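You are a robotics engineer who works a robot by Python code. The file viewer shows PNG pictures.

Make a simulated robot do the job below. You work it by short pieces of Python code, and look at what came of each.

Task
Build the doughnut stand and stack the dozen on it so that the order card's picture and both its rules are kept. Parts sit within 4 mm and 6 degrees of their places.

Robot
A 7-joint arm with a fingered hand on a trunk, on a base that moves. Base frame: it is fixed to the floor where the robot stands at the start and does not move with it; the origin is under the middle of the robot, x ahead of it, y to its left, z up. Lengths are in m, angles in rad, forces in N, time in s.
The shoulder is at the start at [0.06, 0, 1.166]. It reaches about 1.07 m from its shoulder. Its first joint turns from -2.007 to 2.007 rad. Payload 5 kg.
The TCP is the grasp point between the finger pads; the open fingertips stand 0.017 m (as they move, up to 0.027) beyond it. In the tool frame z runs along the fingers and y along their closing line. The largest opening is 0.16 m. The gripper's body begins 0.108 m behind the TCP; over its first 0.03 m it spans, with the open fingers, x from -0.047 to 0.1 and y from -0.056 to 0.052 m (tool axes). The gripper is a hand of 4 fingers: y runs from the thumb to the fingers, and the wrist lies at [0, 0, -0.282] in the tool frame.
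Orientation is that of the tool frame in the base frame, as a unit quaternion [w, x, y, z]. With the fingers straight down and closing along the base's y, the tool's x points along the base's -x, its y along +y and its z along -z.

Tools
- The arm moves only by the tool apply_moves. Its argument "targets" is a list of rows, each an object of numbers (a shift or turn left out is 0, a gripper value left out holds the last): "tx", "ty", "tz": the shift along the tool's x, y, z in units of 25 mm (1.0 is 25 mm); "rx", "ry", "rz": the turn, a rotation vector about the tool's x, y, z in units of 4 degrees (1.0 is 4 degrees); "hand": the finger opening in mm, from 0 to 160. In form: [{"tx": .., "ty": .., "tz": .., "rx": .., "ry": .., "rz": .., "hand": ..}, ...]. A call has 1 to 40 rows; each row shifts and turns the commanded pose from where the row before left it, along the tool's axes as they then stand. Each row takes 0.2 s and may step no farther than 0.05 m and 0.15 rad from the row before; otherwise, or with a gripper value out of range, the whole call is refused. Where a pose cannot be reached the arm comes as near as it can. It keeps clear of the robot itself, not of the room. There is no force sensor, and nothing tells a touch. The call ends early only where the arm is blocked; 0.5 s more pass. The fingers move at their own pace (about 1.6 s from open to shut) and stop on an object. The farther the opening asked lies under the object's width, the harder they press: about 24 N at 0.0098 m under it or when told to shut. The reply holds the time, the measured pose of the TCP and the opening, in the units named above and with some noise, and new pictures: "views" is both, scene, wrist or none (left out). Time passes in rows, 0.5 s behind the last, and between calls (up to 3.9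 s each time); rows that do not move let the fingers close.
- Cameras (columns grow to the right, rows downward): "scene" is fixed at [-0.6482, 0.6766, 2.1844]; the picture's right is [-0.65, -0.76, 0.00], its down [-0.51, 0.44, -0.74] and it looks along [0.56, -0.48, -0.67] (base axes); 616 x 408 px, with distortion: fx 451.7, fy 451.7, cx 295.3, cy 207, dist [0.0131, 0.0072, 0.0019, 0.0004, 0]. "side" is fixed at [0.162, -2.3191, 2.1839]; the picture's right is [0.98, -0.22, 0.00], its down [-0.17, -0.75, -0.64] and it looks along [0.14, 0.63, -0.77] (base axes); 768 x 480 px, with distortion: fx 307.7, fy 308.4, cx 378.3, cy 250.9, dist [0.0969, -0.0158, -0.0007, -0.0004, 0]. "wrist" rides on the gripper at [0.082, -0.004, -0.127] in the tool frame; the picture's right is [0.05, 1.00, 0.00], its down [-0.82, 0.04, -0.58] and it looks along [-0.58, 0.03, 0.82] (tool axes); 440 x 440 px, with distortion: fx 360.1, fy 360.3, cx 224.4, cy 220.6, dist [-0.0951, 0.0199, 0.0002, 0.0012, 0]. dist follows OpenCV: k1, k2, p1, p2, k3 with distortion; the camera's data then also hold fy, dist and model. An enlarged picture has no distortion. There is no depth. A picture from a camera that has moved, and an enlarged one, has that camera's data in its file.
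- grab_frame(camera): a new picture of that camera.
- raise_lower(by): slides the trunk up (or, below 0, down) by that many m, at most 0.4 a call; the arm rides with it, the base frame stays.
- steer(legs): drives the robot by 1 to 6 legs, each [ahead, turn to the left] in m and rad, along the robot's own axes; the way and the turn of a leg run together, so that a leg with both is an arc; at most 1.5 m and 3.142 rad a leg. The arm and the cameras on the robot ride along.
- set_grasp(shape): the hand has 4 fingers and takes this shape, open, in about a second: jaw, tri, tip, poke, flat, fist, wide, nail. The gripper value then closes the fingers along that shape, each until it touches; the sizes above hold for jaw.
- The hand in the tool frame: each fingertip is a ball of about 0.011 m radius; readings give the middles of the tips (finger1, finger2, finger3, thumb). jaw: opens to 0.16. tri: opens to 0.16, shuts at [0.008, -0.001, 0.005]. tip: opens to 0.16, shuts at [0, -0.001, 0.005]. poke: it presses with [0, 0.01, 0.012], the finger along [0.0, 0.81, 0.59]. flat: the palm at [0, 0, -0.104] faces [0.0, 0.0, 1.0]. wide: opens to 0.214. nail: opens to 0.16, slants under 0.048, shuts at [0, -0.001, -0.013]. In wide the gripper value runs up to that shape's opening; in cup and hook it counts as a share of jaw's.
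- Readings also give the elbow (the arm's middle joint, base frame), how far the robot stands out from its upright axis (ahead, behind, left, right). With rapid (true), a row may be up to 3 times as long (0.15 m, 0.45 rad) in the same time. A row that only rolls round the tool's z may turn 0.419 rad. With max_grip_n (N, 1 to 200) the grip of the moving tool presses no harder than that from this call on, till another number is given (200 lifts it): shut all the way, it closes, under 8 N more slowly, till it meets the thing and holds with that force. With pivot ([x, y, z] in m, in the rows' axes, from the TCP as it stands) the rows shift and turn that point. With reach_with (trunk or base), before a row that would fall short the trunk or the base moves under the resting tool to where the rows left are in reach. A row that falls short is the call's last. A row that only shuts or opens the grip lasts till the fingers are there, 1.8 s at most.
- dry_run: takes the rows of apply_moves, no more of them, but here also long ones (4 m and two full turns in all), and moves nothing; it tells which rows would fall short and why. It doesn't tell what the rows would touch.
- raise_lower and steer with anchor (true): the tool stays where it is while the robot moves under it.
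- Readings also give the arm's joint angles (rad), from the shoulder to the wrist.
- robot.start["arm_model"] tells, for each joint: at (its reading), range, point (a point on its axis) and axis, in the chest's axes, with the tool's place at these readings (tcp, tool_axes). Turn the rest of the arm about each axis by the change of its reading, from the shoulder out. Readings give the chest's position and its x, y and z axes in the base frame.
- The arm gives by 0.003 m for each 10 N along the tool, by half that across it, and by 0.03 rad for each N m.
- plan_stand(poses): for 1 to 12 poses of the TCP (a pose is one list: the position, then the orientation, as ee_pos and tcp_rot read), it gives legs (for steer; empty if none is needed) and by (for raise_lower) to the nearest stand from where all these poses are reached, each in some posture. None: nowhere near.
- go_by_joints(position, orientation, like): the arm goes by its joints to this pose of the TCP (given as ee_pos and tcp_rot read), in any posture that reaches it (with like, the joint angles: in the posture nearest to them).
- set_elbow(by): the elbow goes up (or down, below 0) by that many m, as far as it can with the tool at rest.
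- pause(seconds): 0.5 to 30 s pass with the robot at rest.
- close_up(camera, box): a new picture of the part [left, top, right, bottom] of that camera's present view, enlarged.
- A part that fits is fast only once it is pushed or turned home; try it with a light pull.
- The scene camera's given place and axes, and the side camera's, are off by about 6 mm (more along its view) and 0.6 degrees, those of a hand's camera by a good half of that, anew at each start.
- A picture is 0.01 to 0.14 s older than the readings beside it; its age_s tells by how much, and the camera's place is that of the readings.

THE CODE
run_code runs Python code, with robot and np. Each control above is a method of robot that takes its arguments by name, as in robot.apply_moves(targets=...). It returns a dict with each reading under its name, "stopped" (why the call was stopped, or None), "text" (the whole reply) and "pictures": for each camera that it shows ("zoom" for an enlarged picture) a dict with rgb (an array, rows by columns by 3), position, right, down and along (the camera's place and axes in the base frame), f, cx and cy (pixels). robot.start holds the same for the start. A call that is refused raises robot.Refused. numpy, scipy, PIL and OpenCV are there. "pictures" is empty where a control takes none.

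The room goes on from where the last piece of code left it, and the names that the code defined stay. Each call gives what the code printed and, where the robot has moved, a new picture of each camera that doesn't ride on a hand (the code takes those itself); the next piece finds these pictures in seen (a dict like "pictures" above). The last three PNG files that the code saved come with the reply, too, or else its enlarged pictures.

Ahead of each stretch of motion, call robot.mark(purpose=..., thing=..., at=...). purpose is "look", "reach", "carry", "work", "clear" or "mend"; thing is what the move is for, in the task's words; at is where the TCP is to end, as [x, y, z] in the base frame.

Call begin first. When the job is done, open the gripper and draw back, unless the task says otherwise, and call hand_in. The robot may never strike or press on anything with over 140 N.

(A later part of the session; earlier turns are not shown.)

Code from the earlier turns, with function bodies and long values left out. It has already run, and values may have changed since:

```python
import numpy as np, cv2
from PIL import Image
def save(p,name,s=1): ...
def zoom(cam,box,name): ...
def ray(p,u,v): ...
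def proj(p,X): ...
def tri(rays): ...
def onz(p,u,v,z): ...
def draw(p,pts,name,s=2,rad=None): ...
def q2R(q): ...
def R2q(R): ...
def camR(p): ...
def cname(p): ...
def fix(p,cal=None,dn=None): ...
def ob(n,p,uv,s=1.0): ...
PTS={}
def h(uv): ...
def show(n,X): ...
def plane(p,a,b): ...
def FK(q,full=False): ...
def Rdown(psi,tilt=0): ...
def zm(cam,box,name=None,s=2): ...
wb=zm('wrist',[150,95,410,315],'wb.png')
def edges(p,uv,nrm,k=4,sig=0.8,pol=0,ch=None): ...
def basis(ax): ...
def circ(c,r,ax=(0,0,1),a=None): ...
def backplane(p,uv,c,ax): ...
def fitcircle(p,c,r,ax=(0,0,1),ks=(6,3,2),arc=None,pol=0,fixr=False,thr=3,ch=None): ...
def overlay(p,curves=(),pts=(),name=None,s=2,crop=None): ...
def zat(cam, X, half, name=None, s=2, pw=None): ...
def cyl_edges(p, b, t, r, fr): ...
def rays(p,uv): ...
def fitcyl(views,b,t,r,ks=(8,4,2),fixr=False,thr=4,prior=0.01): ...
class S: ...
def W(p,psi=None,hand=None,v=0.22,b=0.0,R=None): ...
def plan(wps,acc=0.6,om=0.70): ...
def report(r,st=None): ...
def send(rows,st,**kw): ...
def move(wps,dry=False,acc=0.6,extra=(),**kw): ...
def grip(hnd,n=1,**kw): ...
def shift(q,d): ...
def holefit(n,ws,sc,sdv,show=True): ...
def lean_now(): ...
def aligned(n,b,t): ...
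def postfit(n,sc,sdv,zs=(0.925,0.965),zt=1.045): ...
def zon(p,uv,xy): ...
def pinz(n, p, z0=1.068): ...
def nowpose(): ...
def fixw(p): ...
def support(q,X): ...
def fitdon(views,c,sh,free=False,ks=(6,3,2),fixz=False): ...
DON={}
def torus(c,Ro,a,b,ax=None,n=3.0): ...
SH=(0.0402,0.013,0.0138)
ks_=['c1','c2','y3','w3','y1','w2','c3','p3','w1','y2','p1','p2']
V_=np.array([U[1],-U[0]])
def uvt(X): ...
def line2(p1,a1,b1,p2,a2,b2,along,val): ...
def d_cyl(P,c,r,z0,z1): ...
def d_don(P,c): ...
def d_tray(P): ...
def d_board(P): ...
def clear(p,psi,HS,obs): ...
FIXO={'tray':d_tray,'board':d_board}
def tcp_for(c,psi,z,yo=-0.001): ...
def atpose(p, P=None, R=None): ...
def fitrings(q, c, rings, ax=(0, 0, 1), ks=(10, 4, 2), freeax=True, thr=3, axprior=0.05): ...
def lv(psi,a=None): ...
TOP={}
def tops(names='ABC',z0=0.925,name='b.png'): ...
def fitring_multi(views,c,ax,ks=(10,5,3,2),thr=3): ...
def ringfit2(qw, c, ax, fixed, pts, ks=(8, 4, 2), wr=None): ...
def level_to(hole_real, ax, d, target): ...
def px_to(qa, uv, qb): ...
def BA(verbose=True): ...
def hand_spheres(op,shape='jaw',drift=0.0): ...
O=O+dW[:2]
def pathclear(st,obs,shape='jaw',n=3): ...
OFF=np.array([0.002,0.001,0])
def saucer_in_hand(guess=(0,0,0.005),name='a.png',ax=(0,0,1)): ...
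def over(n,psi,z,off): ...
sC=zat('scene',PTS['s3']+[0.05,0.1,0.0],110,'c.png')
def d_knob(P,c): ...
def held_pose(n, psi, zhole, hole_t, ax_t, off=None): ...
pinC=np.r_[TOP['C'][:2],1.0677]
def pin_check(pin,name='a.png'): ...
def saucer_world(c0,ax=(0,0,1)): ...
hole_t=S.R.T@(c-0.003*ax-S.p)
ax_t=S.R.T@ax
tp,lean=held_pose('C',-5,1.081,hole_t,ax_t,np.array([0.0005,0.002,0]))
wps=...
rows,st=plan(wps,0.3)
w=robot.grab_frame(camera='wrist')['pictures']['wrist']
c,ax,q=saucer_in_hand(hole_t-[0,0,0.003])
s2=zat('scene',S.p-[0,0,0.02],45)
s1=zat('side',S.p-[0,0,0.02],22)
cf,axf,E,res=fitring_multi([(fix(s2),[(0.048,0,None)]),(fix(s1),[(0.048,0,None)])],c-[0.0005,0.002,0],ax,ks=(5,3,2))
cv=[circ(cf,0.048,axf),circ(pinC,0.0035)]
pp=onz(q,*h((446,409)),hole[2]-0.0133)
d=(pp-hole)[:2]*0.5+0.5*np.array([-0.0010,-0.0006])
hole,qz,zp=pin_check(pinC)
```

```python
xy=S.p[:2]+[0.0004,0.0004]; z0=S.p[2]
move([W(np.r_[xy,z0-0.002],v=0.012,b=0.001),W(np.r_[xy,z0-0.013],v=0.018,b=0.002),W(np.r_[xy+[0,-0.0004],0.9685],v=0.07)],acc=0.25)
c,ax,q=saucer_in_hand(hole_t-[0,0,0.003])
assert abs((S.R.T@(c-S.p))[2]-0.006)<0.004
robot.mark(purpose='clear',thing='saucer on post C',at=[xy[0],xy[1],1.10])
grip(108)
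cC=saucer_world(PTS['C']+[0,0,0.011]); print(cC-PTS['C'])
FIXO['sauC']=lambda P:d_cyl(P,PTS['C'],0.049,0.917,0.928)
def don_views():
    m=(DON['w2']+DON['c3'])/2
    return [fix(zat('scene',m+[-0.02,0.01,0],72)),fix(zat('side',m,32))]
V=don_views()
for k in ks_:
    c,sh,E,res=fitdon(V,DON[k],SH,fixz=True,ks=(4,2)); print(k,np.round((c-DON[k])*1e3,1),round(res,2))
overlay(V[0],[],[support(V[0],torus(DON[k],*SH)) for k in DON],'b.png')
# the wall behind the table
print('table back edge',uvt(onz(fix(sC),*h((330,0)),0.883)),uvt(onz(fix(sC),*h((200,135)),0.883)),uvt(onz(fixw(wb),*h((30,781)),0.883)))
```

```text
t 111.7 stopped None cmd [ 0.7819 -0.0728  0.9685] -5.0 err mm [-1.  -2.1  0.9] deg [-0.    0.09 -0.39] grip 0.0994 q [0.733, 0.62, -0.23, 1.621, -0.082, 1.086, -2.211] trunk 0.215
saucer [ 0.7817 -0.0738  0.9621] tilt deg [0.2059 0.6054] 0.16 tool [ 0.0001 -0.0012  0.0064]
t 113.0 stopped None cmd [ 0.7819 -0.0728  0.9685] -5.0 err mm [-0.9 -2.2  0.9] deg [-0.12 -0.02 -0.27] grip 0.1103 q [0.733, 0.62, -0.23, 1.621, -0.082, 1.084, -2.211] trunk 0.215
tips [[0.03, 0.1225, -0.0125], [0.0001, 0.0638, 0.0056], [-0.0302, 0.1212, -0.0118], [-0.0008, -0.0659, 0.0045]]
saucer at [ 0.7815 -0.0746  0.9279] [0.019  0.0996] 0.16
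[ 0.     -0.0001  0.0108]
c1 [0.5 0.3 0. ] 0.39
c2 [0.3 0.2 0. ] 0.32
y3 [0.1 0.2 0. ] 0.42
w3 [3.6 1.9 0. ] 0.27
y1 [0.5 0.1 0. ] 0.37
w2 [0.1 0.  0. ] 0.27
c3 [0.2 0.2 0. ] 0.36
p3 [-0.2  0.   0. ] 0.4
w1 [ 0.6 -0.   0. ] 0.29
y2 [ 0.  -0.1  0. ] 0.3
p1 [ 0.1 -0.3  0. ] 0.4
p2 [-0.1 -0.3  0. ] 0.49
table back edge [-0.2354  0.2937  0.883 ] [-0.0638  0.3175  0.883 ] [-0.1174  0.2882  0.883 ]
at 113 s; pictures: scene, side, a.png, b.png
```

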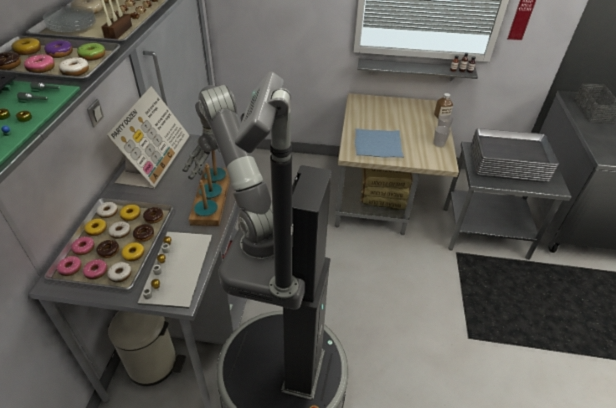

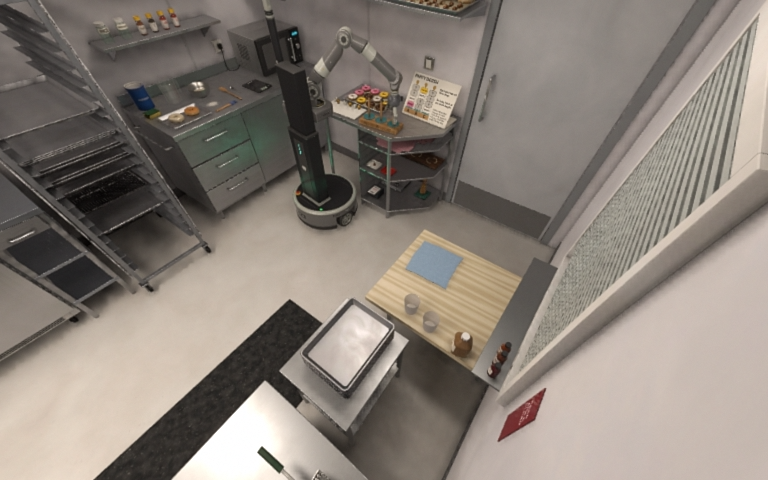

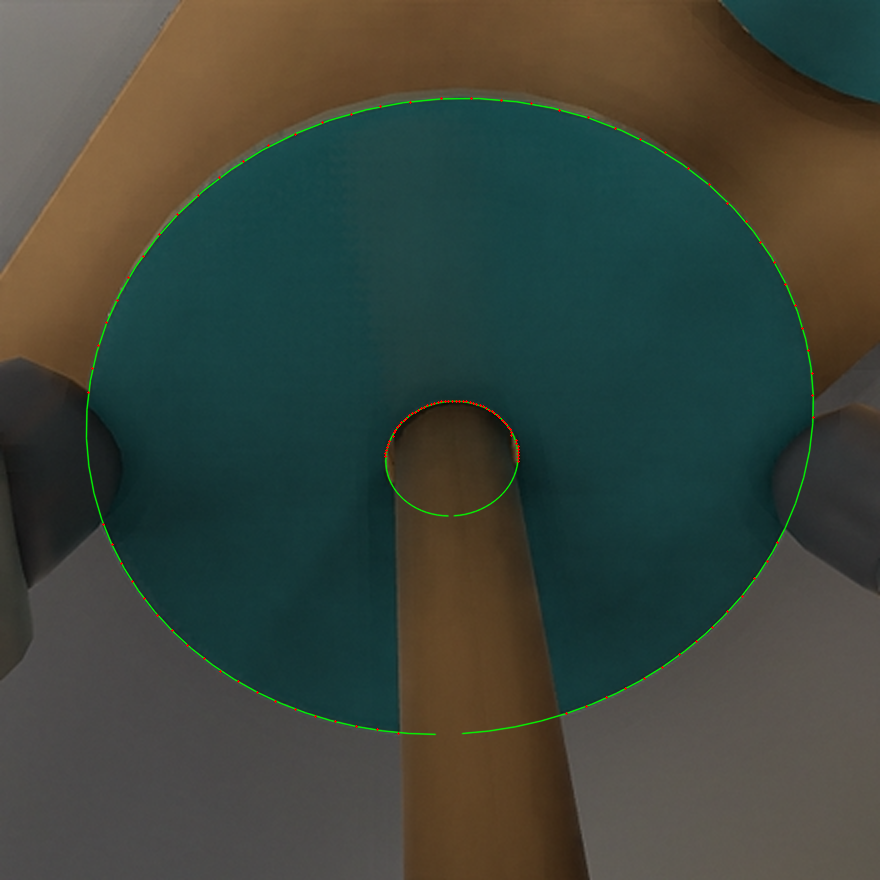

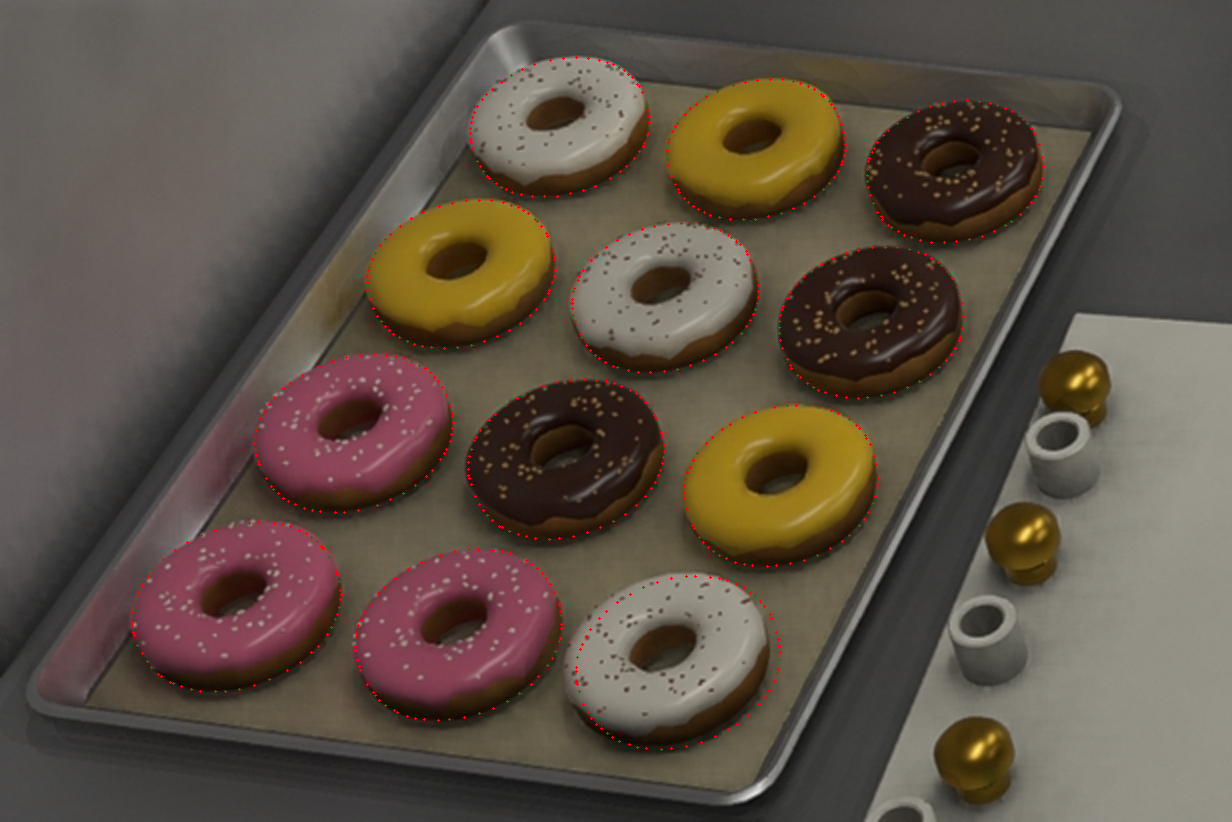

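```python
for k in ks_:
    c,sh,E,res=fitdon(V,DON[k],SH,fixz=True,ks=(5,3,2)); DON[k]=c
FIXO['wall']=lambda P:0.286-(P[:,:2]-O)@V_
SHO=np.array([0.2140,0.0858])
PS=np.arange(-125,106,5); ZG=0.9065; OP=0.092
MOD={'jaw':[(hand_spheres(OP),0),(hand_spheres(0.078),0.002)],'tip':[(hand_spheres(OP,'tip'),0),(hand_spheres(0.08,'tip',0.35),0.003)]}
CL={}
for k in ks_:
    a=np.degrees(np.arctan2(*(DON[k][:2]-SHO)[::-1])); D=np.linalg.norm(DON[k][:2]-SHO); lim=a+np.interp(D,[0.3,0.6,0.75],[72,50,44])
    for sh in MOD:
        A=np.zeros((len(PS),13))
        for i,psi in enumerate(PS):
            vals=[]
            for HS,bonus in MOD[sh]:
                P=np.r_[DON[k][:2],ZG]+HS[:,:3]@Rdown(psi).T
                vals.append([((d_don(P,DON[j])-HS[:,3]).min() if j!=k else 1)+bonus for j in ks_]+[min((f(P)-HS[:,3]).min() for f in FIXO.values())+bonus])
            A[i]=np.min(vals,0)
            if psi>lim: A[i,12]=-1
        CL[k,sh]=A
ORDER={'A':'pwyc','B':'cpwy','C':'wycp'}
from functools import lru_cache
def search(minclear,change=3.0):
    @lru_cache(None)
    def best(k,sh,mask):
        cols=[j for j in range(12) if mask>>j&1]+[12]; cl=CL[k,sh][:,cols].min(1); ok=cl>=minclear
        if not ok.any(): return None
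        rot=np.maximum(np.maximum(PS+10,-70-PS),0); cost=np.where(ok,rot/60+np.maximum(0.008-cl,0)*400,1e9); i=int(np.argmin(cost)); return cost[i],int(PS[i]),cl[i]
    @lru_cache(None)
    def f(mask,cnt,shape):
        if mask==0: return 0.,()
        res=(1e9,())
        for pi,n in enumerate('ABC'):
            if cnt[pi]==4: continue
            c2=tuple(c+(i==pi) for i,c in enumerate(cnt)); uneven=0.3*max(0,max(c2)-min(c2)-1)
            for j,k in enumerate(ks_):
                if mask>>j&1 and k[0]==ORDER[n][cnt[pi]]:
                    for sh in MOD:
                        b=best(k,sh,mask&~(1<<j))
                        if b is None: continue
                        r=f(mask&~(1<<j),c2,sh); t=b[0]+r[0]+(sh!=shape)*change+uneven
                        if t<res[0]: res=(t,((k,n,cnt[pi]+1,sh,b[1],round(b[2]*1e3,1)),)+r[1])
        return res
    return f(4095,(0,0,0),'tip')
for mc in (0.001,0.002,0.003,0.004):
    print(mc,search(mc))
```

```text
0.001 (1000000000.0, ())
0.002 (1000000000.0, ())
0.003 (1000000000.0, ())
0.004 (1000000000.0, ())
at 113 s; pictures: none, as the robot has not moved
```

```python
PS=np.arange(-260,106,5)
def build(ZG,OP,drift=0.35):
    global CL
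    MOD={'jaw':[(hand_spheres(OP),0),(hand_spheres(0.078),0.002)],'tip':[(hand_spheres(OP,'tip'),0),(hand_spheres(0.08,'tip',drift),0.003)]}
    CL={}
    for k in ks_:
        a=np.degrees(np.arctan2(*(DON[k][:2]-SHO)[::-1])); D=np.linalg.norm(DON[k][:2]-SHO); lim=a+np.interp(D,[0.3,0.6,0.75],[72,50,44])
        for sh in MOD:
            A=np.zeros((len(PS),13))
            for i,psi in enumerate(PS):
                vals=[]
                for HS,bonus in MOD[sh]:
                    P=np.r_[DON[k][:2],ZG]+HS[:,:3]@Rdown(psi).T
                    vals.append([((d_don(P,DON[j])-HS[:,3]).min() if j!=k else 1)+bonus for j in ks_]+[min((f(P)-HS[:,3]).min() for f in FIXO.values())+bonus])
                A[i]=np.min(vals,0)
                if psi>lim or psi<a-270: A[i,12]=-1
            CL[k,sh]=A
    return MOD
for ZG in (0.9065,0.9095):
    MOD=build(ZG,0.091)
    print('z',ZG)
    for k in ks_:
        out=[]
        for sh in ('tip','jaw'):
            for rng in ((-260,-130),(-125,105)):
                m=CL[k,sh].min(1); m=np.where((PS>=rng[0])&(PS<=rng[1]),m,-9); i=int(np.argmax(m)); j=int(np.argmin(CL[k,sh][i])); out.append((sh,int(PS[i]),round(m[i]*1e3,1),(ks_+['fix'])[j]))
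        print(k,out)
    for mc in (0.0,0.002,0.003): print(mc,search(mc))
```

```text
z 0.9065
c1 [('tip', -185, np.float64(3.5), 'fix'), ('tip', -95, np.float64(-0.1), 'fix'), ('jaw', -140, np.float64(-10.6), 'c2'), ('jaw', -5, np.float64(-10.2), 'y1')]
c2 [('tip', -180, np.float64(2.9), 'fix'), ('tip', -95, np.float64(-3.5), 'y1'), ('jaw', -130, np.float64(-9.5), 'y3'), ('jaw', 50, np.float64(-9.0), 'y3')]
y3 [('tip', -175, np.float64(-2.6), 'fix'), ('tip', 80, np.float64(1.7), 'fix'), ('jaw', -130, np.float64(-9.0), 'c2'), ('jaw', -95, np.float64(-9.5), 'c2')]
w3 [('tip', -180, np.float64(-0.1), 'y3'), ('tip', 85, np.float64(7.3), 'fix'), ('jaw', -135, np.float64(-9.7), 'y3'), ('jaw', 50, np.float64(-9.2), 'fix')]
y1 [('tip', -190, np.float64(2.1), 'c1'), ('tip', -90, np.float64(4.0), 'fix'), ('jaw', -220, np.float64(-10.3), 'w1'), ('jaw', 50, np.float64(-9.9), 'fix')]
w2 [('tip', -185, np.float64(-4.0), 'c1'), ('tip', -95, np.float64(-3.5), 'w1'), ('jaw', -130, np.float64(-9.2), 'c3'), ('jaw', 50, np.float64(-9.4), 'y1')]
c3 [('tip', -185, np.float64(-3.7), 'c2'), ('tip', -95, np.float64(-3.5), 'y2'), ('jaw', -130, np.float64(-9.3), 'p3'), ('jaw', -95, np.float64(-9.0), 'w2')]
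p3 [('tip', -185, np.float64(-3.8), 'y3'), ('tip', 90, np.float64(4.6), 'fix'), ('jaw', -130, np.float64(-8.9), 'c3'), ('jaw', -95, np.float64(-9.4), 'c3')]
w1 [('tip', -185, np.float64(-0.7), 'fix'), ('tip', 20, np.float64(-7.0), 'fix'), ('jaw', -185, np.float64(-10.9), 'fix'), ('jaw', 50, np.float64(-9.5), 'fix')]
y2 [('tip', -185, np.float64(-3.9), 'y1'), ('tip', 25, np.float64(-5.7), 'p1'), ('jaw', -185, np.float64(-10.2), 'w2'), ('jaw', 50, np.float64(-9.2), 'p1')]
p1 [('tip', -185, np.float64(-3.7), 'w2'), ('tip', 25, np.float64(-6.0), 'y2'), ('jaw', -185, np.float64(-10.4), 'c3'), ('jaw', 50, np.float64(-9.5), 'y2')]
p2 [('tip', -185, np.float64(-3.8), 'c3'), ('tip', 75, np.float64(0.5), 'fix'), ('jaw', -185, np.float64(-10.0), 'p3'), ('jaw', 35, np.float64(-10.3), 'fix')]
0.0 (1000000000.0, ())
0.002 (1000000000.0, ())
0.003 (1000000000.0, ())
z 0.9095
c1 [('tip', -185, np.float64(5.1), 'fix'), ('tip', -95, np.float64(2.7), 'fix'), ('jaw', -250, np.float64(-8.8), 'fix'), ('jaw', -115, np.float64(-8.8), 'fix')]
c2 [('tip', -180, np.float64(5.8), 'fix'), ('tip', -95, np.float64(-0.6), 'y1'), ('jaw', -215, np.float64(-8.8), 'fix'), ('jaw', -95, np.float64(-7.9), 'c1')]
y3 [('tip', -175, np.float64(-1.6), 'fix'), ('tip', 80, np.float64(2.3), 'fix'), ('jaw', -130, np.float64(-8.1), 'w3'), ('jaw', 30, np.float64(-8.4), 'w3')]
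w3 [('tip', -190, np.float64(2.2), 'fix'), ('tip', 85, np.float64(8.9), 'fix'), ('jaw', -135, np.float64(-8.4), 'y3'), ('jaw', 50, np.float64(-8.1), 'y3')]
y1 [('tip', -185, np.float64(4.0), 'fix'), ('tip', -90, np.float64(6.7), 'w1'), ('jaw', -165, np.float64(-9.3), 'fix'), ('jaw', 50, np.float64(-8.3), 'fix')]
w2 [('tip', -185, np.float64(-1.6), 'c1'), ('tip', -95, np.float64(-0.6), 'w1'), ('jaw', -130, np.float64(-8.8), 'c3'), ('jaw', -95, np.float64(-8.4), 'y1')]
c3 [('tip', -185, np.float64(-1.3), 'c2'), ('tip', -95, np.float64(-0.8), 'y2'), ('jaw', -185, np.float64(-8.7), 'y3'), ('jaw', -95, np.float64(-8.0), 'w2')]
p3 [('tip', -185, np.float64(-1.3), 'y3'), ('tip', 90, np.float64(7.3), 'fix'), ('jaw', -130, np.float64(-7.4), 'c3'), ('jaw', -95, np.float64(-8.3), 'c3')]
w1 [('tip', -180, np.float64(1.3), 'fix'), ('tip', 65, np.float64(-4.3), 'w2'), ('jaw', -170, np.float64(-9.7), 'fix'), ('jaw', 50, np.float64(-7.9), 'fix')]
y2 [('tip', -185, np.float64(-1.5), 'y1'), ('tip', 60, np.float64(-3.5), 'w1'), ('jaw', -185, np.float64(-9.1), 'w2'), ('jaw', 50, np.float64(-8.6), 'w1')]
p1 [('tip', -185, np.float64(-1.3), 'w2'), ('tip', 20, np.float64(-3.5), 'p2'), ('jaw', -185, np.float64(-9.4), 'c3'), ('jaw', -90, np.float64(-8.8), 'fix')]
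p2 [('tip', -185, np.float64(-1.4), 'c3'), ('tip', 85, np.float64(3.1), 'fix'), ('jaw', -185, np.float64(-9.0), 'p3'), ('jaw', -90, np.float64(-8.8), 'fix')]
0.0 (np.float64(14.206389207818303), (('p2', 'A', 1, 'tip', 85, np.float64(3.1)), ('c3', 'B', 1, 'tip', -5, np.float64(11.2)), ('w3', 'C', 1, 'tip', -95, np.float64(6.9)), ('w1', 'A', 2, 'tip', -180, np.float64(1.3)), ('p3', 'B', 2, 'tip', -55, np.float64(14.5)), ('y3', 'C', 2, 'tip', 5, np.float64(7.8)), ('w2', 'B', 3, 'tip', -95, np.float64(10.8)), ('c1', 'C', 3, 'tip', -5, np.float64(3.0)), ('y1', 'A', 3, 'tip', -60, np.float64(8.6)), ('c2', 'A', 4, 'tip', 5, np.float64(8.8)), ('p1', 'C', 4, 'tip', 75, np.float64(8.4)), ('y2', 'B', 4, 'tip', 35, np.float64(13.1))))
0.002 (1000000000.0, ())
0.003 (1000000000.0, ())
at 113 s; pictures: none, as the robot has not moved
```

```python
LIM={}
for k in ks_:
    last=None
    for psi in range(50,121,5):
        rows,st=plan([W(S.p+[0,0,0.14],b=0.03),W(np.r_[DON[k][:2],1.0]+[-0.02,0,0],psi=psi,R=[0,0,0],b=0.03),W(np.r_[DON[k][:2],0.9065])])
        rows=rows[:40]; t=robot.dry_run(targets=rows)['text']
        if 'every row is in reach' in t: last=psi
        else: break
    LIM[k]=last; print(k,last,round(np.degrees(np.arctan2(*(DON[k][:2]-SHO)[::-1]))),len(rows),t[:260].replace('\n',' | '))
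```

```text
c1 115 17 24 would fall short: row 21 (row 21: joint 7 at its end (1 is at the shoulder); short by 0.006 m and 0.035 rad; another posture of the arm reaches the last pose; with reach_with the robot looks for a place from which the rows are in reach) | fingertips at the last 
c2 120 27 24 every row is in reach | fingertips at the last pose, as now bent (base frame): [[0.591, 0.238, 0.919], [0.626, 0.293, 0.901], [0.561, 0.29, 0.919], [0.739, 0.358, 0.902]]
y3 120 38 24 every row is in reach | fingertips at the last pose, as now bent (base frame): [[0.524, 0.314, 0.919], [0.559, 0.369, 0.901], [0.494, 0.366, 0.919], [0.672, 0.434, 0.902]]
w3 120 49 24 every row is in reach | fingertips at the last pose, as now bent (base frame): [[0.463, 0.394, 0.919], [0.498, 0.449, 0.901], [0.433, 0.446, 0.919], [0.611, 0.514, 0.902]]
y1 110 21 23 would fall short: row 20, 21 (row 20: joint 7 at its end (1 is at the shoulder); short by 0.014 m and 0.07 rad; another posture of the arm reaches the last pose; with reach_with the robot looks for a place from which the rows are in reach) | fingertips at the la
w2 120 29 24 every row is in reach | fingertips at the last pose, as now bent (base frame): [[0.666, 0.303, 0.919], [0.701, 0.358, 0.901], [0.636, 0.355, 0.919], [0.814, 0.423, 0.902]]
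c3 120 39 24 every row is in reach | fingertips at the last pose, as now bent (base frame): [[0.6, 0.38, 0.919], [0.635, 0.435, 0.901], [0.57, 0.432, 0.919], [0.748, 0.5, 0.902]]
p3 120 48 24 every row is in reach | fingertips at the last pose, as now bent (base frame): [[0.533, 0.456, 0.919], [0.568, 0.511, 0.901], [0.503, 0.508, 0.919], [0.681, 0.576, 0.902]]
w1 95 23 21 would fall short: row 19 (row 19: joint 7 at its end (1 is at the shoulder); short by 0.042 m and 0.035 rad; another posture of the arm reaches the last pose; with reach_with the robot looks for a place from which the rows are in reach) | fingertips at the last 
y2 110 31 23 would fall short: row 20, 21 (row 20: joint 7 at its end (1 is at the shoulder); short by 0.016 m and 0.052 rad; another posture of the arm reaches the last pose; with reach_with the robot looks for a place from which the rows are in reach) | fingertips at the l
p1 120 39 24 every row is in reach | fingertips at the last pose, as now bent (base frame): [[0.675, 0.445, 0.919], [0.71, 0.5, 0.901], [0.645, 0.497, 0.919], [0.822, 0.565, 0.902]]
p2 120 47 24 every row is in reach | fingertips at the last pose, as now bent (base frame): [[0.608, 0.522, 0.919], [0.643, 0.577, 0.901], [0.578, 0.574, 0.919], [0.756, 0.642, 0.902]]
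at 113 s; pictures: scene, side
```

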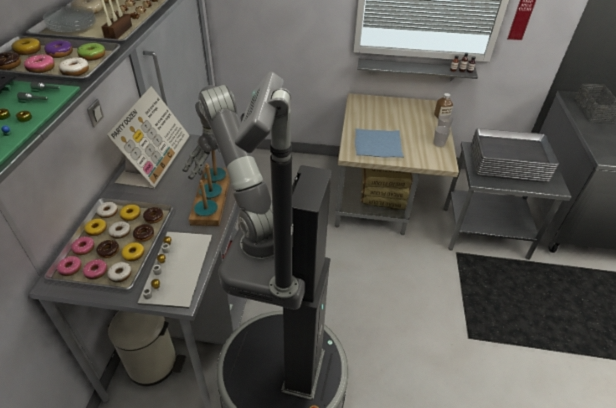

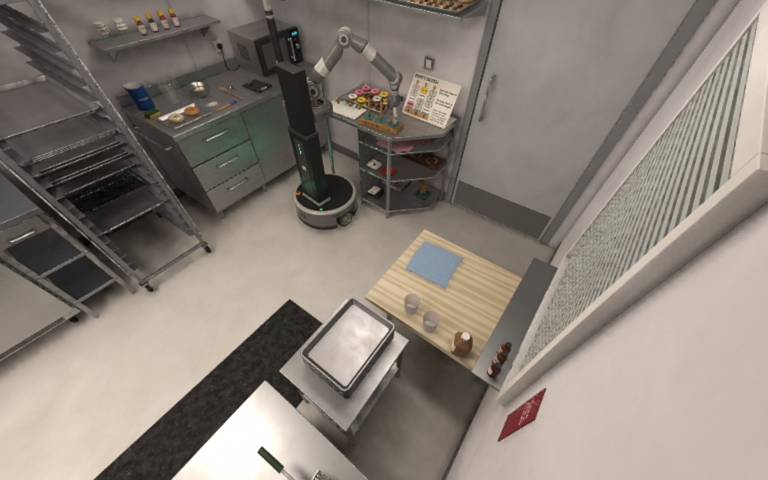

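```python
PS=np.arange(-125,101,3)
def build(ZG,OP,drift=0.35,extra=62):
    global CL
    MOD={'jaw':[(hand_spheres(OP),0),(hand_spheres(0.078),0.002)],'tip':[(hand_spheres(OP,'tip'),0),(hand_spheres(0.08,'tip',drift),0.001)]}
    CL={}
    for k in ks_:
        a=np.degrees(np.arctan2(*(DON[k][:2]-SHO)[::-1])); lim=a+extra
        for sh in MOD:
            A=np.zeros((len(PS),13))
            for i,psi in enumerate(PS):
                vals=[]
                for HS,bonus in MOD[sh]:
                    P=np.r_[DON[k][:2],ZG]+HS[:,:3]@Rdown(psi).T
                    vals.append([((d_don(P,DON[j])-HS[:,3]).min() if j!=k else 1)+bonus for j in ks_]+[min((f(P)-HS[:,3]).min() for f in FIXO.values())+bonus])
                A[i]=np.min(vals,0)
                if psi>lim: A[i,12]=-1
            CL[k,sh]=A
    return MOD
for ZG in (0.907,0.909):
    MOD=build(ZG,0.091)
    for mc in (0.002,0.003,0.004):
        t,seq=search(mc); print(ZG,mc,round(t,1),[tuple(x if not isinstance(x,np.floating) else float(x) for x in s) for s in seq])
```

```text
0.907 0.002 1000000000.0 []
0.907 0.003 1000000000.0 []
0.907 0.004 1000000000.0 []
0.909 0.002 1000000000.0 []
0.909 0.003 1000000000.0 []
0.909 0.004 1000000000.0 []
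at 113 s; pictures: none, as the robot has not moved
```

```python
for k in ks_:
    out=[]
    for sh in ('tip','jaw'):
        m=CL[k,sh][:,12]; out.append((sh,[int(p) for p in PS[m>=0.002]][::3],round(float(m.max())*1e3,1),int(PS[np.argmax(m)])))
    print(k,uvt(DON[k]),out)
HS=hand_spheres(0.091,'tip')
for psi in (70,76,82,88):
    P=np.r_[DON['w1'][:2],0.909]+HS[:,:3]@Rdown(psi).T
    print(psi,[(n,round(float((f(P)-HS[:,3]).min())*1e3,1),HS[np.argmin(f(P)-HS[:,3])]) for n,f in FIXO.items() if n in('tray','wall')])
pw=zat('scene',DON['w1'],30,'a.png'); pw2=zat('side',DON['w1'],14,'b.png')
```

```text
c1 [-0.0001  0.0004  0.898 ] [('tip', [-5], 3.1, -2), ('jaw', [-5], 3.1, -2)]
c2 [ 0.1013 -0.0006  0.898 ] [('tip', [-125, -116, -107, -98, 1, 10, 19, 28, 37, 46, 67, 76], 31.6, 34), ('jaw', [-125, -116, -107, -98, 1, 10, 19, 28, 37, 46], 25.0, -125)]
y3 [ 0.2022 -0.0017  0.898 ] [('tip', [-125, -116, -107, -98, 4, 13, 22, 31, 40, 49, 70, 79], 30.6, 34), ('jaw', [-125, -116, -107, -98, 4, 13, 22, 31, 40, 49], 24.1, -125)]
w3 [0.3022 0.004  0.898 ] [('tip', [-104, -95, -11, 10, 79, 88, 97], 8.6, 85), ('jaw', [-104, -95], 6.6, -95)]
y1 [0.0008 0.1003 0.898 ] [('tip', [-92, -83, -62, -53, -44, -35, -26, -17, -8, 1], 27.2, -47), ('jaw', [-65, -56, -47, -38, -29, -20, -11, -2], 27.9, -35)]
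w2 [0.1018 0.0991 0.898 ] [('tip', [-125, -116, -107, -98, -89, -80, -71, -62, -53, -44, -35, -26, -17, -8, 1, 10, 19, 28, 37, 46, 55, 64, 73, 82, 91], 83.3, 55), ('jaw', [-125, -116, -107, -98, -89, -80, -71, -62, -53, -44, -35, -26, -17, -8, 1, 10, 19, 28, 37, 46, 55, 64, 73, 82, 91], 86.1, 64)]
c3 [0.2028 0.0987 0.898 ] [('tip', [-125, -116, -107, -98, -89, -80, -71, -62, -53, -44, -35, -26, -17, -8, 1, 10, 19, 28, 37, 46, 55, 64, 73, 82, 91, 100], 83.6, -125), ('jaw', [-125, -116, -107, -98, -89, -80, -71, -62, -53, -44, -35, -26, -17, -8, 1, 10, 19, 28, 37, 46, 55, 64, 73, 82, 91, 100], 86.5, -119)]
p3 [0.3039 0.0975 0.898 ] [('tip', [-101, -92, -83, -74, -65, -56, -47, -38, -17, -8, 91, 100], 29.1, -53), ('jaw', [-101, -92, -83, -74, -65, -56, -47, -38], 27.9, -65)]
w1 [0.0013 0.2002 0.898 ] [('tip', [82], 3.3, 82), ('jaw', [82], 3.3, 82)]
y2 [0.1026 0.1991 0.898 ] [('tip', [31, 40, 49, 58, 67, 76, 85], 29.8, 49), ('jaw', [28, 37, 46, 55, 64, 73, 82], 24.6, 55)]
p1 [0.2035 0.1984 0.898 ] [('tip', [31, 40, 49, 58, 67, 76, 85], 30.4, 49), ('jaw', [28, 37, 46, 55, 64, 73, 82], 25.2, 55)]
p2 [0.3048 0.1977 0.898 ] [('tip', [], 1.7, 88), ('jaw', [], -4.8, 100)]
70 [('tray', -2.5, array([ 0.    , -0.0585,  0.004 ,  0.013 ])), ('wall', 29.8, array([ 0.   ,  0.   , -0.16 ,  0.056]))]
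76 [('tray', 0.3, array([ 0.    , -0.0585,  0.004 ,  0.013 ])), ('wall', 29.8, array([ 0.   ,  0.   , -0.16 ,  0.056]))]
82 [('tray', 3.3, array([ 0.    , -0.0585,  0.004 ,  0.013 ])), ('wall', 26.2, array([ 0.   , -0.066, -0.06 ,  0.016]))]
88 [('tray', -0.4, array([ 0.    , -0.0585,  0.004 ,  0.013 ])), ('wall', 21.2, array([ 0.   , -0.066, -0.06 ,  0.016]))]
at 113 s; pictures: a.png, b.png
```

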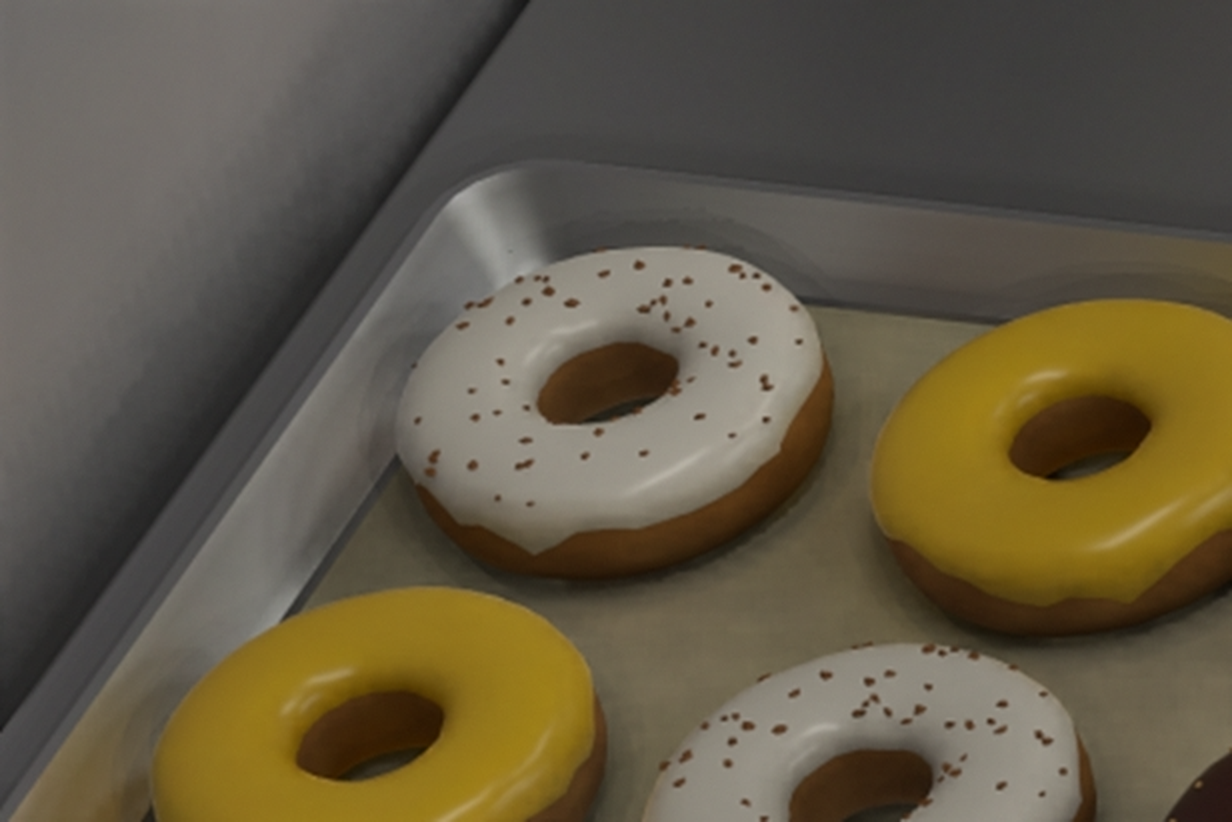

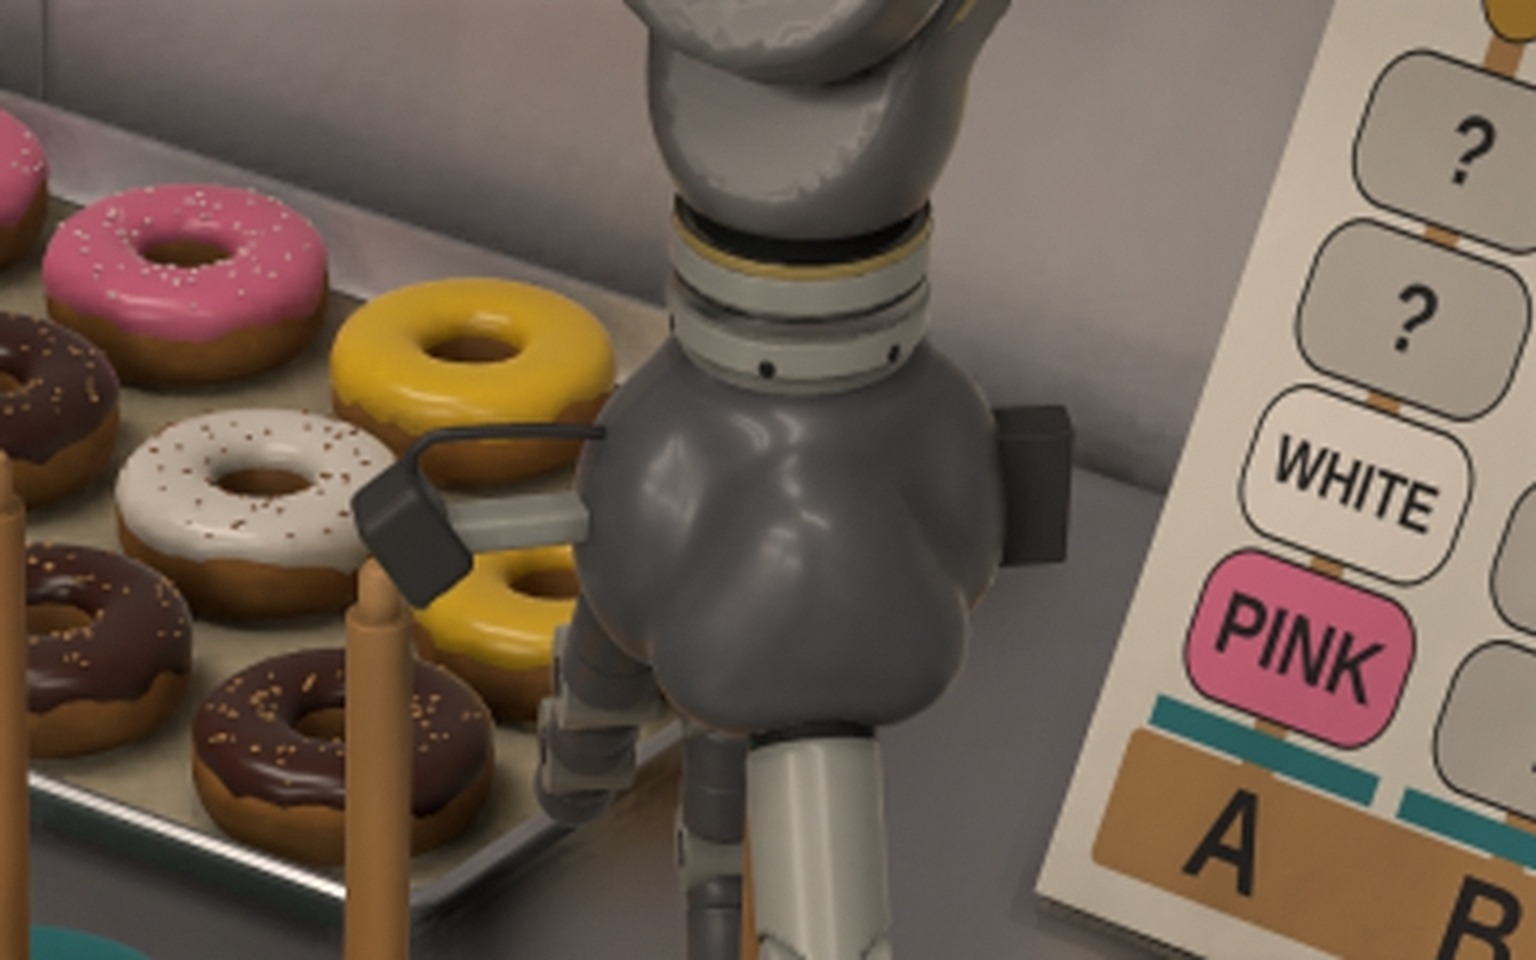

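```python
import inspect
import types
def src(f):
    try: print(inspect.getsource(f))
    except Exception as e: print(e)
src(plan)
```

```text
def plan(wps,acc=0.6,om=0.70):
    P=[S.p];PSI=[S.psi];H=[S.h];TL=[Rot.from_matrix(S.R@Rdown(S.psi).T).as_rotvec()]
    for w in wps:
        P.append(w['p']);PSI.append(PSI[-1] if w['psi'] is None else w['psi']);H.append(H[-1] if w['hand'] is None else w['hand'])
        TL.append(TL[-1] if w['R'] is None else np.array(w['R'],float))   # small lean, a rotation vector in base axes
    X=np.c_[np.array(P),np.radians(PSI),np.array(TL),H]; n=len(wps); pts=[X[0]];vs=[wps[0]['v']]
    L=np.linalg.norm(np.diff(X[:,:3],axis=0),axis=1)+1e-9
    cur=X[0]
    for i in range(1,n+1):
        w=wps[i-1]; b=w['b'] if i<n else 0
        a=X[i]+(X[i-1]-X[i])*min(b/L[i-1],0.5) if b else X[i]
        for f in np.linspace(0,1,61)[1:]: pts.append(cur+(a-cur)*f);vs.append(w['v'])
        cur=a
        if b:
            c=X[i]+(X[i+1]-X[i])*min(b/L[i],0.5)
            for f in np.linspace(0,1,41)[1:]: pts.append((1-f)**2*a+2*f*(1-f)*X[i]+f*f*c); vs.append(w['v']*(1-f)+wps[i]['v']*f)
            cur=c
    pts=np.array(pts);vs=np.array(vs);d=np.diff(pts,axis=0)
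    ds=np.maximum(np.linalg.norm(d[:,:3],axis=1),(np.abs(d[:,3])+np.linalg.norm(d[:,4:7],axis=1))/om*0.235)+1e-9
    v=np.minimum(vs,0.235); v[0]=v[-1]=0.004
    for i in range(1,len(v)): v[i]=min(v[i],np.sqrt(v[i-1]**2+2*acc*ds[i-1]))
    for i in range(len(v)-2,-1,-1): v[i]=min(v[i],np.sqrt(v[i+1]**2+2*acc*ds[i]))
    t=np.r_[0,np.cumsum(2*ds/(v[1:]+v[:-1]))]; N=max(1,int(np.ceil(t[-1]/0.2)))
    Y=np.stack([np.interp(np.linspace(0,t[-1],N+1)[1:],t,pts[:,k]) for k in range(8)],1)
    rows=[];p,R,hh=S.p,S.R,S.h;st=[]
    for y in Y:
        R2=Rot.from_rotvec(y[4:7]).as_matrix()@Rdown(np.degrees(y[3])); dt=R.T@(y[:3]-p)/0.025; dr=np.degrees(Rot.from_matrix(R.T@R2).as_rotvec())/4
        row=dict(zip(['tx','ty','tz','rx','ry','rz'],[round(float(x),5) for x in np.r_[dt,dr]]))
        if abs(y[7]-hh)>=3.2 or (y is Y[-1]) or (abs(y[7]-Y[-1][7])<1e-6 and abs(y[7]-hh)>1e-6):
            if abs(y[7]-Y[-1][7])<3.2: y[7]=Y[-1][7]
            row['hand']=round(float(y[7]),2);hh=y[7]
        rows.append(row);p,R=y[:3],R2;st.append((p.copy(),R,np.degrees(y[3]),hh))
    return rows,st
at 113 s; pictures: none, as the robot has not moved
```

```python
for mc in (0.0015,0.001):
    r=search(mc); print(mc,round(r[0],2))
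    for x in r[1]: print('  ',x)
print({k:np.round(v,4) for k,v in DON.items()}); print(SH); print(list(FIXO)); print(OFF)
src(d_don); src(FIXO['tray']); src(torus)
```

```text
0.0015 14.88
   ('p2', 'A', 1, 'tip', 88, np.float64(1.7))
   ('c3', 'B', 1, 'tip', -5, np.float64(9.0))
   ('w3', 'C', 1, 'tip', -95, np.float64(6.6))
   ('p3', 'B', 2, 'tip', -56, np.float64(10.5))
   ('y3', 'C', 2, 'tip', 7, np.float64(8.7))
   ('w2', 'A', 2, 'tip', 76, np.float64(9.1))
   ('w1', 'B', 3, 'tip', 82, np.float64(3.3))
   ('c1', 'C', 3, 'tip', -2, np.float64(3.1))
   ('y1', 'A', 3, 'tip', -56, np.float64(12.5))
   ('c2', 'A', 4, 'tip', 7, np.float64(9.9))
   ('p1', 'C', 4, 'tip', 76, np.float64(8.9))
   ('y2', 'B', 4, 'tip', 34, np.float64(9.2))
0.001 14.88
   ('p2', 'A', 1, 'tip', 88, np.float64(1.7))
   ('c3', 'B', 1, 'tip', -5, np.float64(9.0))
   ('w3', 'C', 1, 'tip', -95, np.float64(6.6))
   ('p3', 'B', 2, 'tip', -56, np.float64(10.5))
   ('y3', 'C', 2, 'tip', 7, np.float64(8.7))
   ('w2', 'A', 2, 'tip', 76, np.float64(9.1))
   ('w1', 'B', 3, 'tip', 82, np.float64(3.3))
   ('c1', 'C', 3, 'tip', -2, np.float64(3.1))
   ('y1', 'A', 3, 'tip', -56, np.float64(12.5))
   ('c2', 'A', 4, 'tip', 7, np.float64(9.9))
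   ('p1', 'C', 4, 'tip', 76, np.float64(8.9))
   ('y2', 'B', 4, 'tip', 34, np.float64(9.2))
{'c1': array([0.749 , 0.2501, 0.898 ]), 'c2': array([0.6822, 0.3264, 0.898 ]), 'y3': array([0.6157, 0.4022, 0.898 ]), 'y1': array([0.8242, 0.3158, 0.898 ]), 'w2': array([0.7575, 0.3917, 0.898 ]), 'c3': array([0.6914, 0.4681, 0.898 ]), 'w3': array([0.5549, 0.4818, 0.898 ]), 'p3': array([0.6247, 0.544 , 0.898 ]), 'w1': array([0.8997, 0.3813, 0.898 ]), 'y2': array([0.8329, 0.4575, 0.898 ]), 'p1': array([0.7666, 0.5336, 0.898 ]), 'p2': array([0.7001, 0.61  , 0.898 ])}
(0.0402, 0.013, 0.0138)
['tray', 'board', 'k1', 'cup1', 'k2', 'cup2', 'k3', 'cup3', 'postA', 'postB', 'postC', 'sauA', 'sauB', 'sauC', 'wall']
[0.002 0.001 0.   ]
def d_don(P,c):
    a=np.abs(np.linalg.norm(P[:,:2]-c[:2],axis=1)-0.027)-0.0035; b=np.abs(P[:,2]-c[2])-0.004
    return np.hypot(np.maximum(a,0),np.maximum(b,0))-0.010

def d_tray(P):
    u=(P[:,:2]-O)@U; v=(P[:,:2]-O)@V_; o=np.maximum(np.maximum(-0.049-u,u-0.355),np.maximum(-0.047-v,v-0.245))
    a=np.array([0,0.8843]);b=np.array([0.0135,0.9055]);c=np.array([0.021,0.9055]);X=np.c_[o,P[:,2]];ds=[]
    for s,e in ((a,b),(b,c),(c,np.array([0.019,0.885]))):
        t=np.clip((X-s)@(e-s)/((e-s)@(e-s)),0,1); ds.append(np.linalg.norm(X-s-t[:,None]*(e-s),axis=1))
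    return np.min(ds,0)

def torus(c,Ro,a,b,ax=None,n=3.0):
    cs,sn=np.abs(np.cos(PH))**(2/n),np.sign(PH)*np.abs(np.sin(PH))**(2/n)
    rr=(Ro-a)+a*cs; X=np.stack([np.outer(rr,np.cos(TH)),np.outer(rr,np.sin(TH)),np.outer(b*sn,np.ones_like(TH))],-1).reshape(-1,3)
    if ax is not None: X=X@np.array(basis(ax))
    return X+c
at 113 s; pictures: none, as the robot has not moved
```

```python
save(robot.grab_frame(camera='scene')['pictures']['scene'],'sc.png',2)
p=zat('scene',(DON['w2']+DON['c3'])/2,80,'tray.png')
p=zat('scene',[0.93,0.13,0.97],40,'card.png')
```

```text
at 113 s; pictures: sc.png, tray.png, card.png
```

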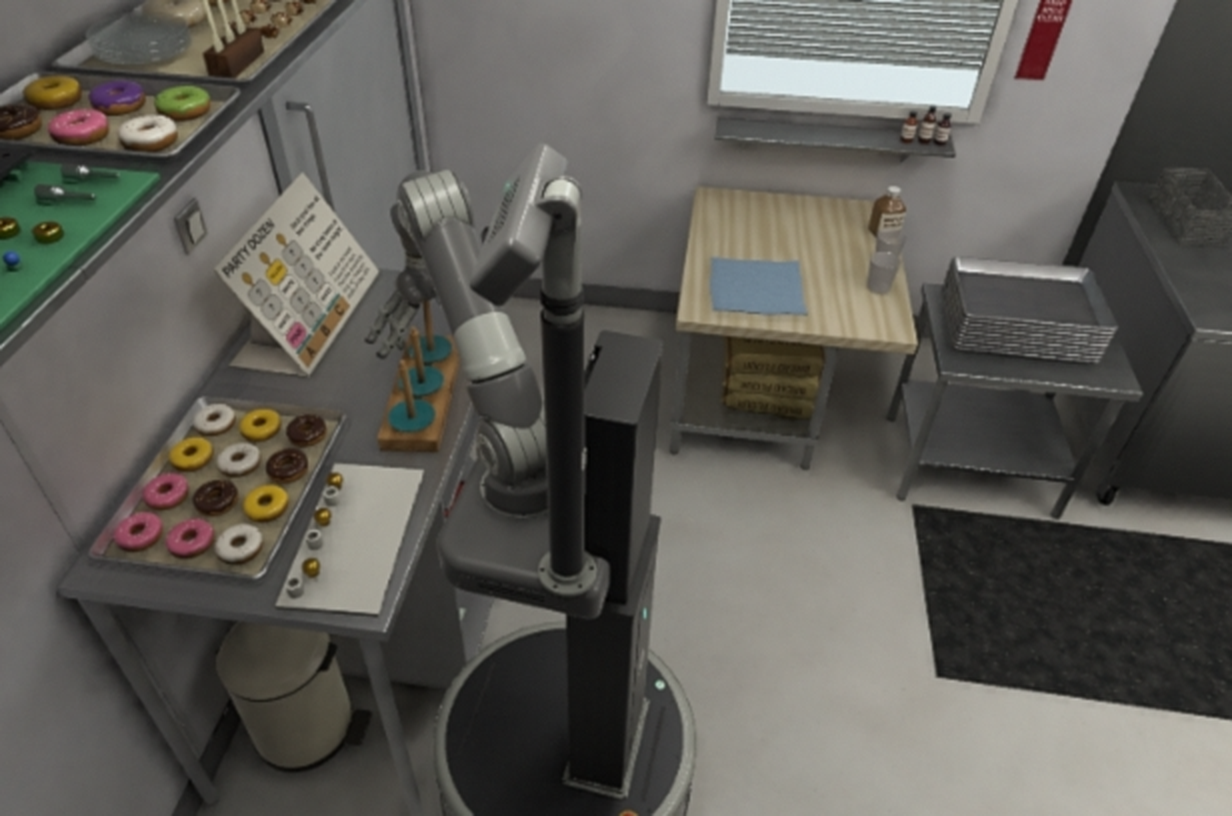

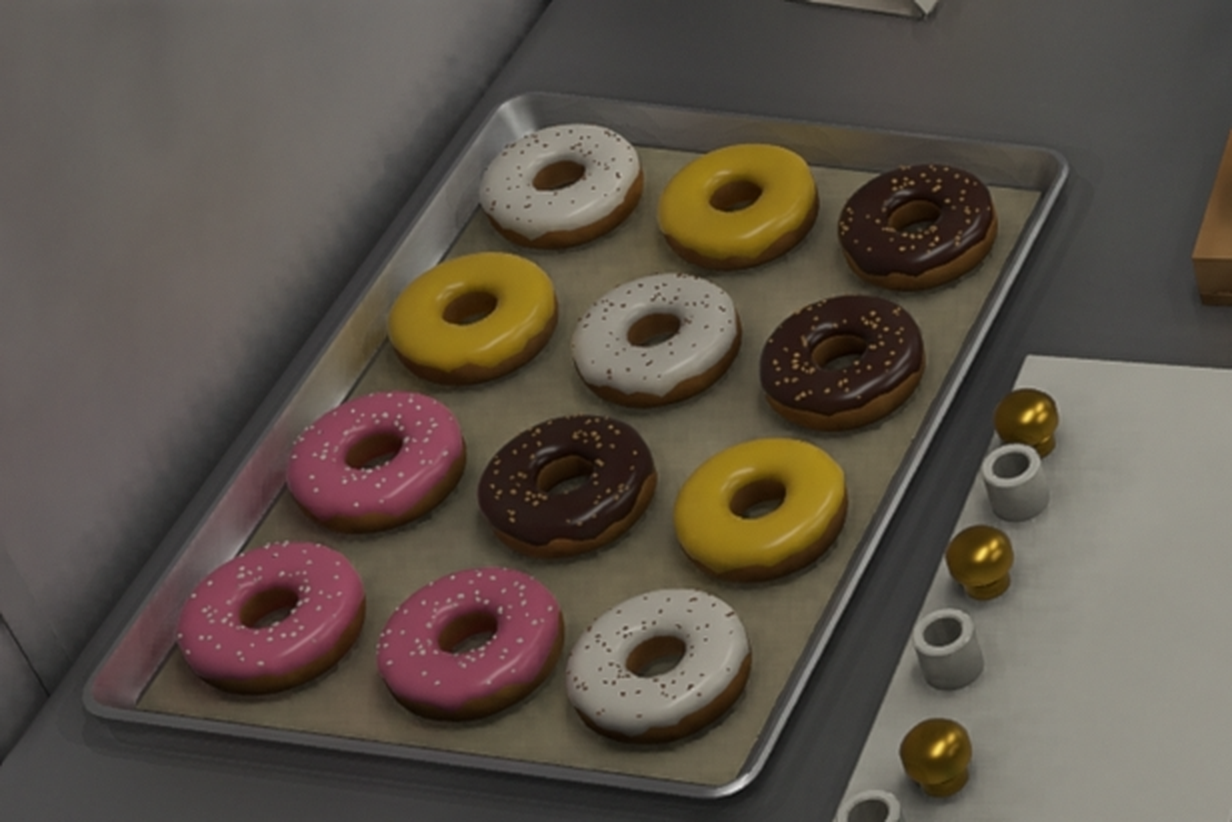

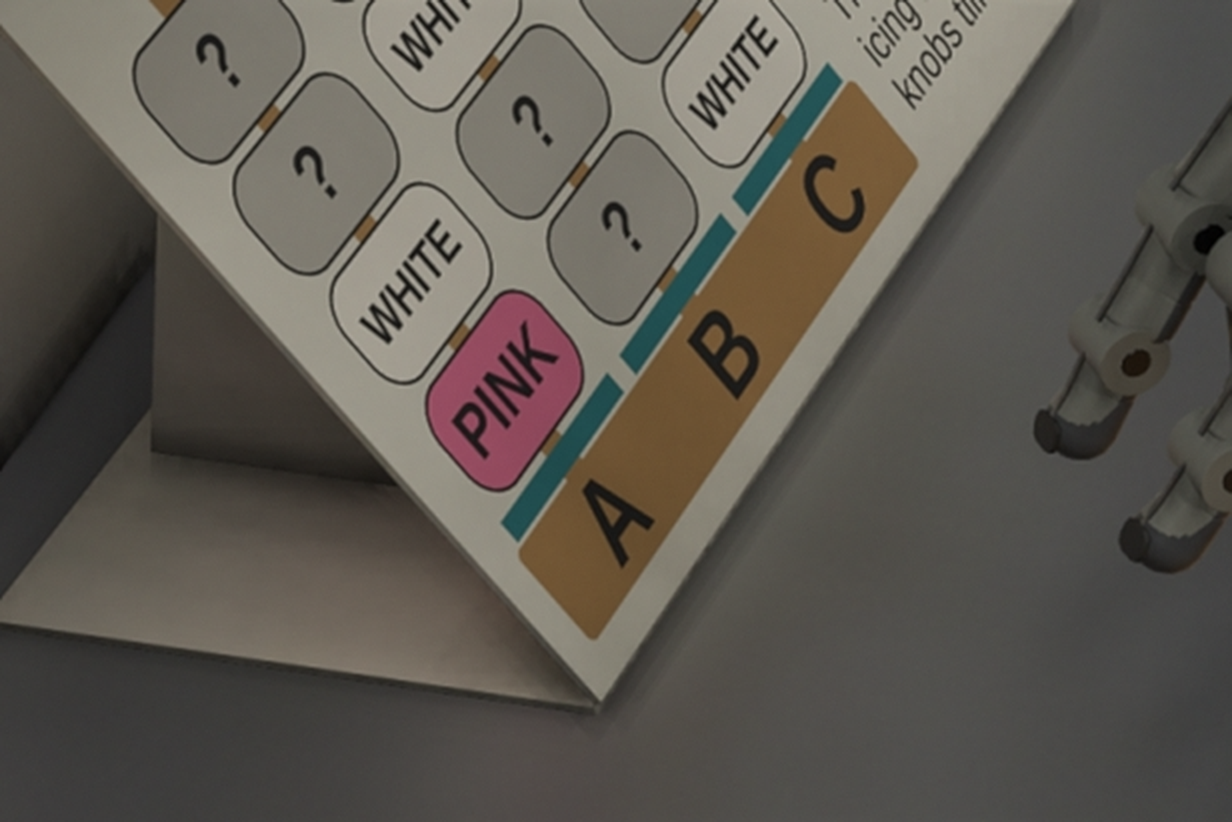

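```python
p=zm('scene',[95,80,215,190],'card.png')
p=zat('scene',[0.70,0.0,0.97],50,'stand.png')
```

```text
at 113 s; pictures: card.png, stand.png
```

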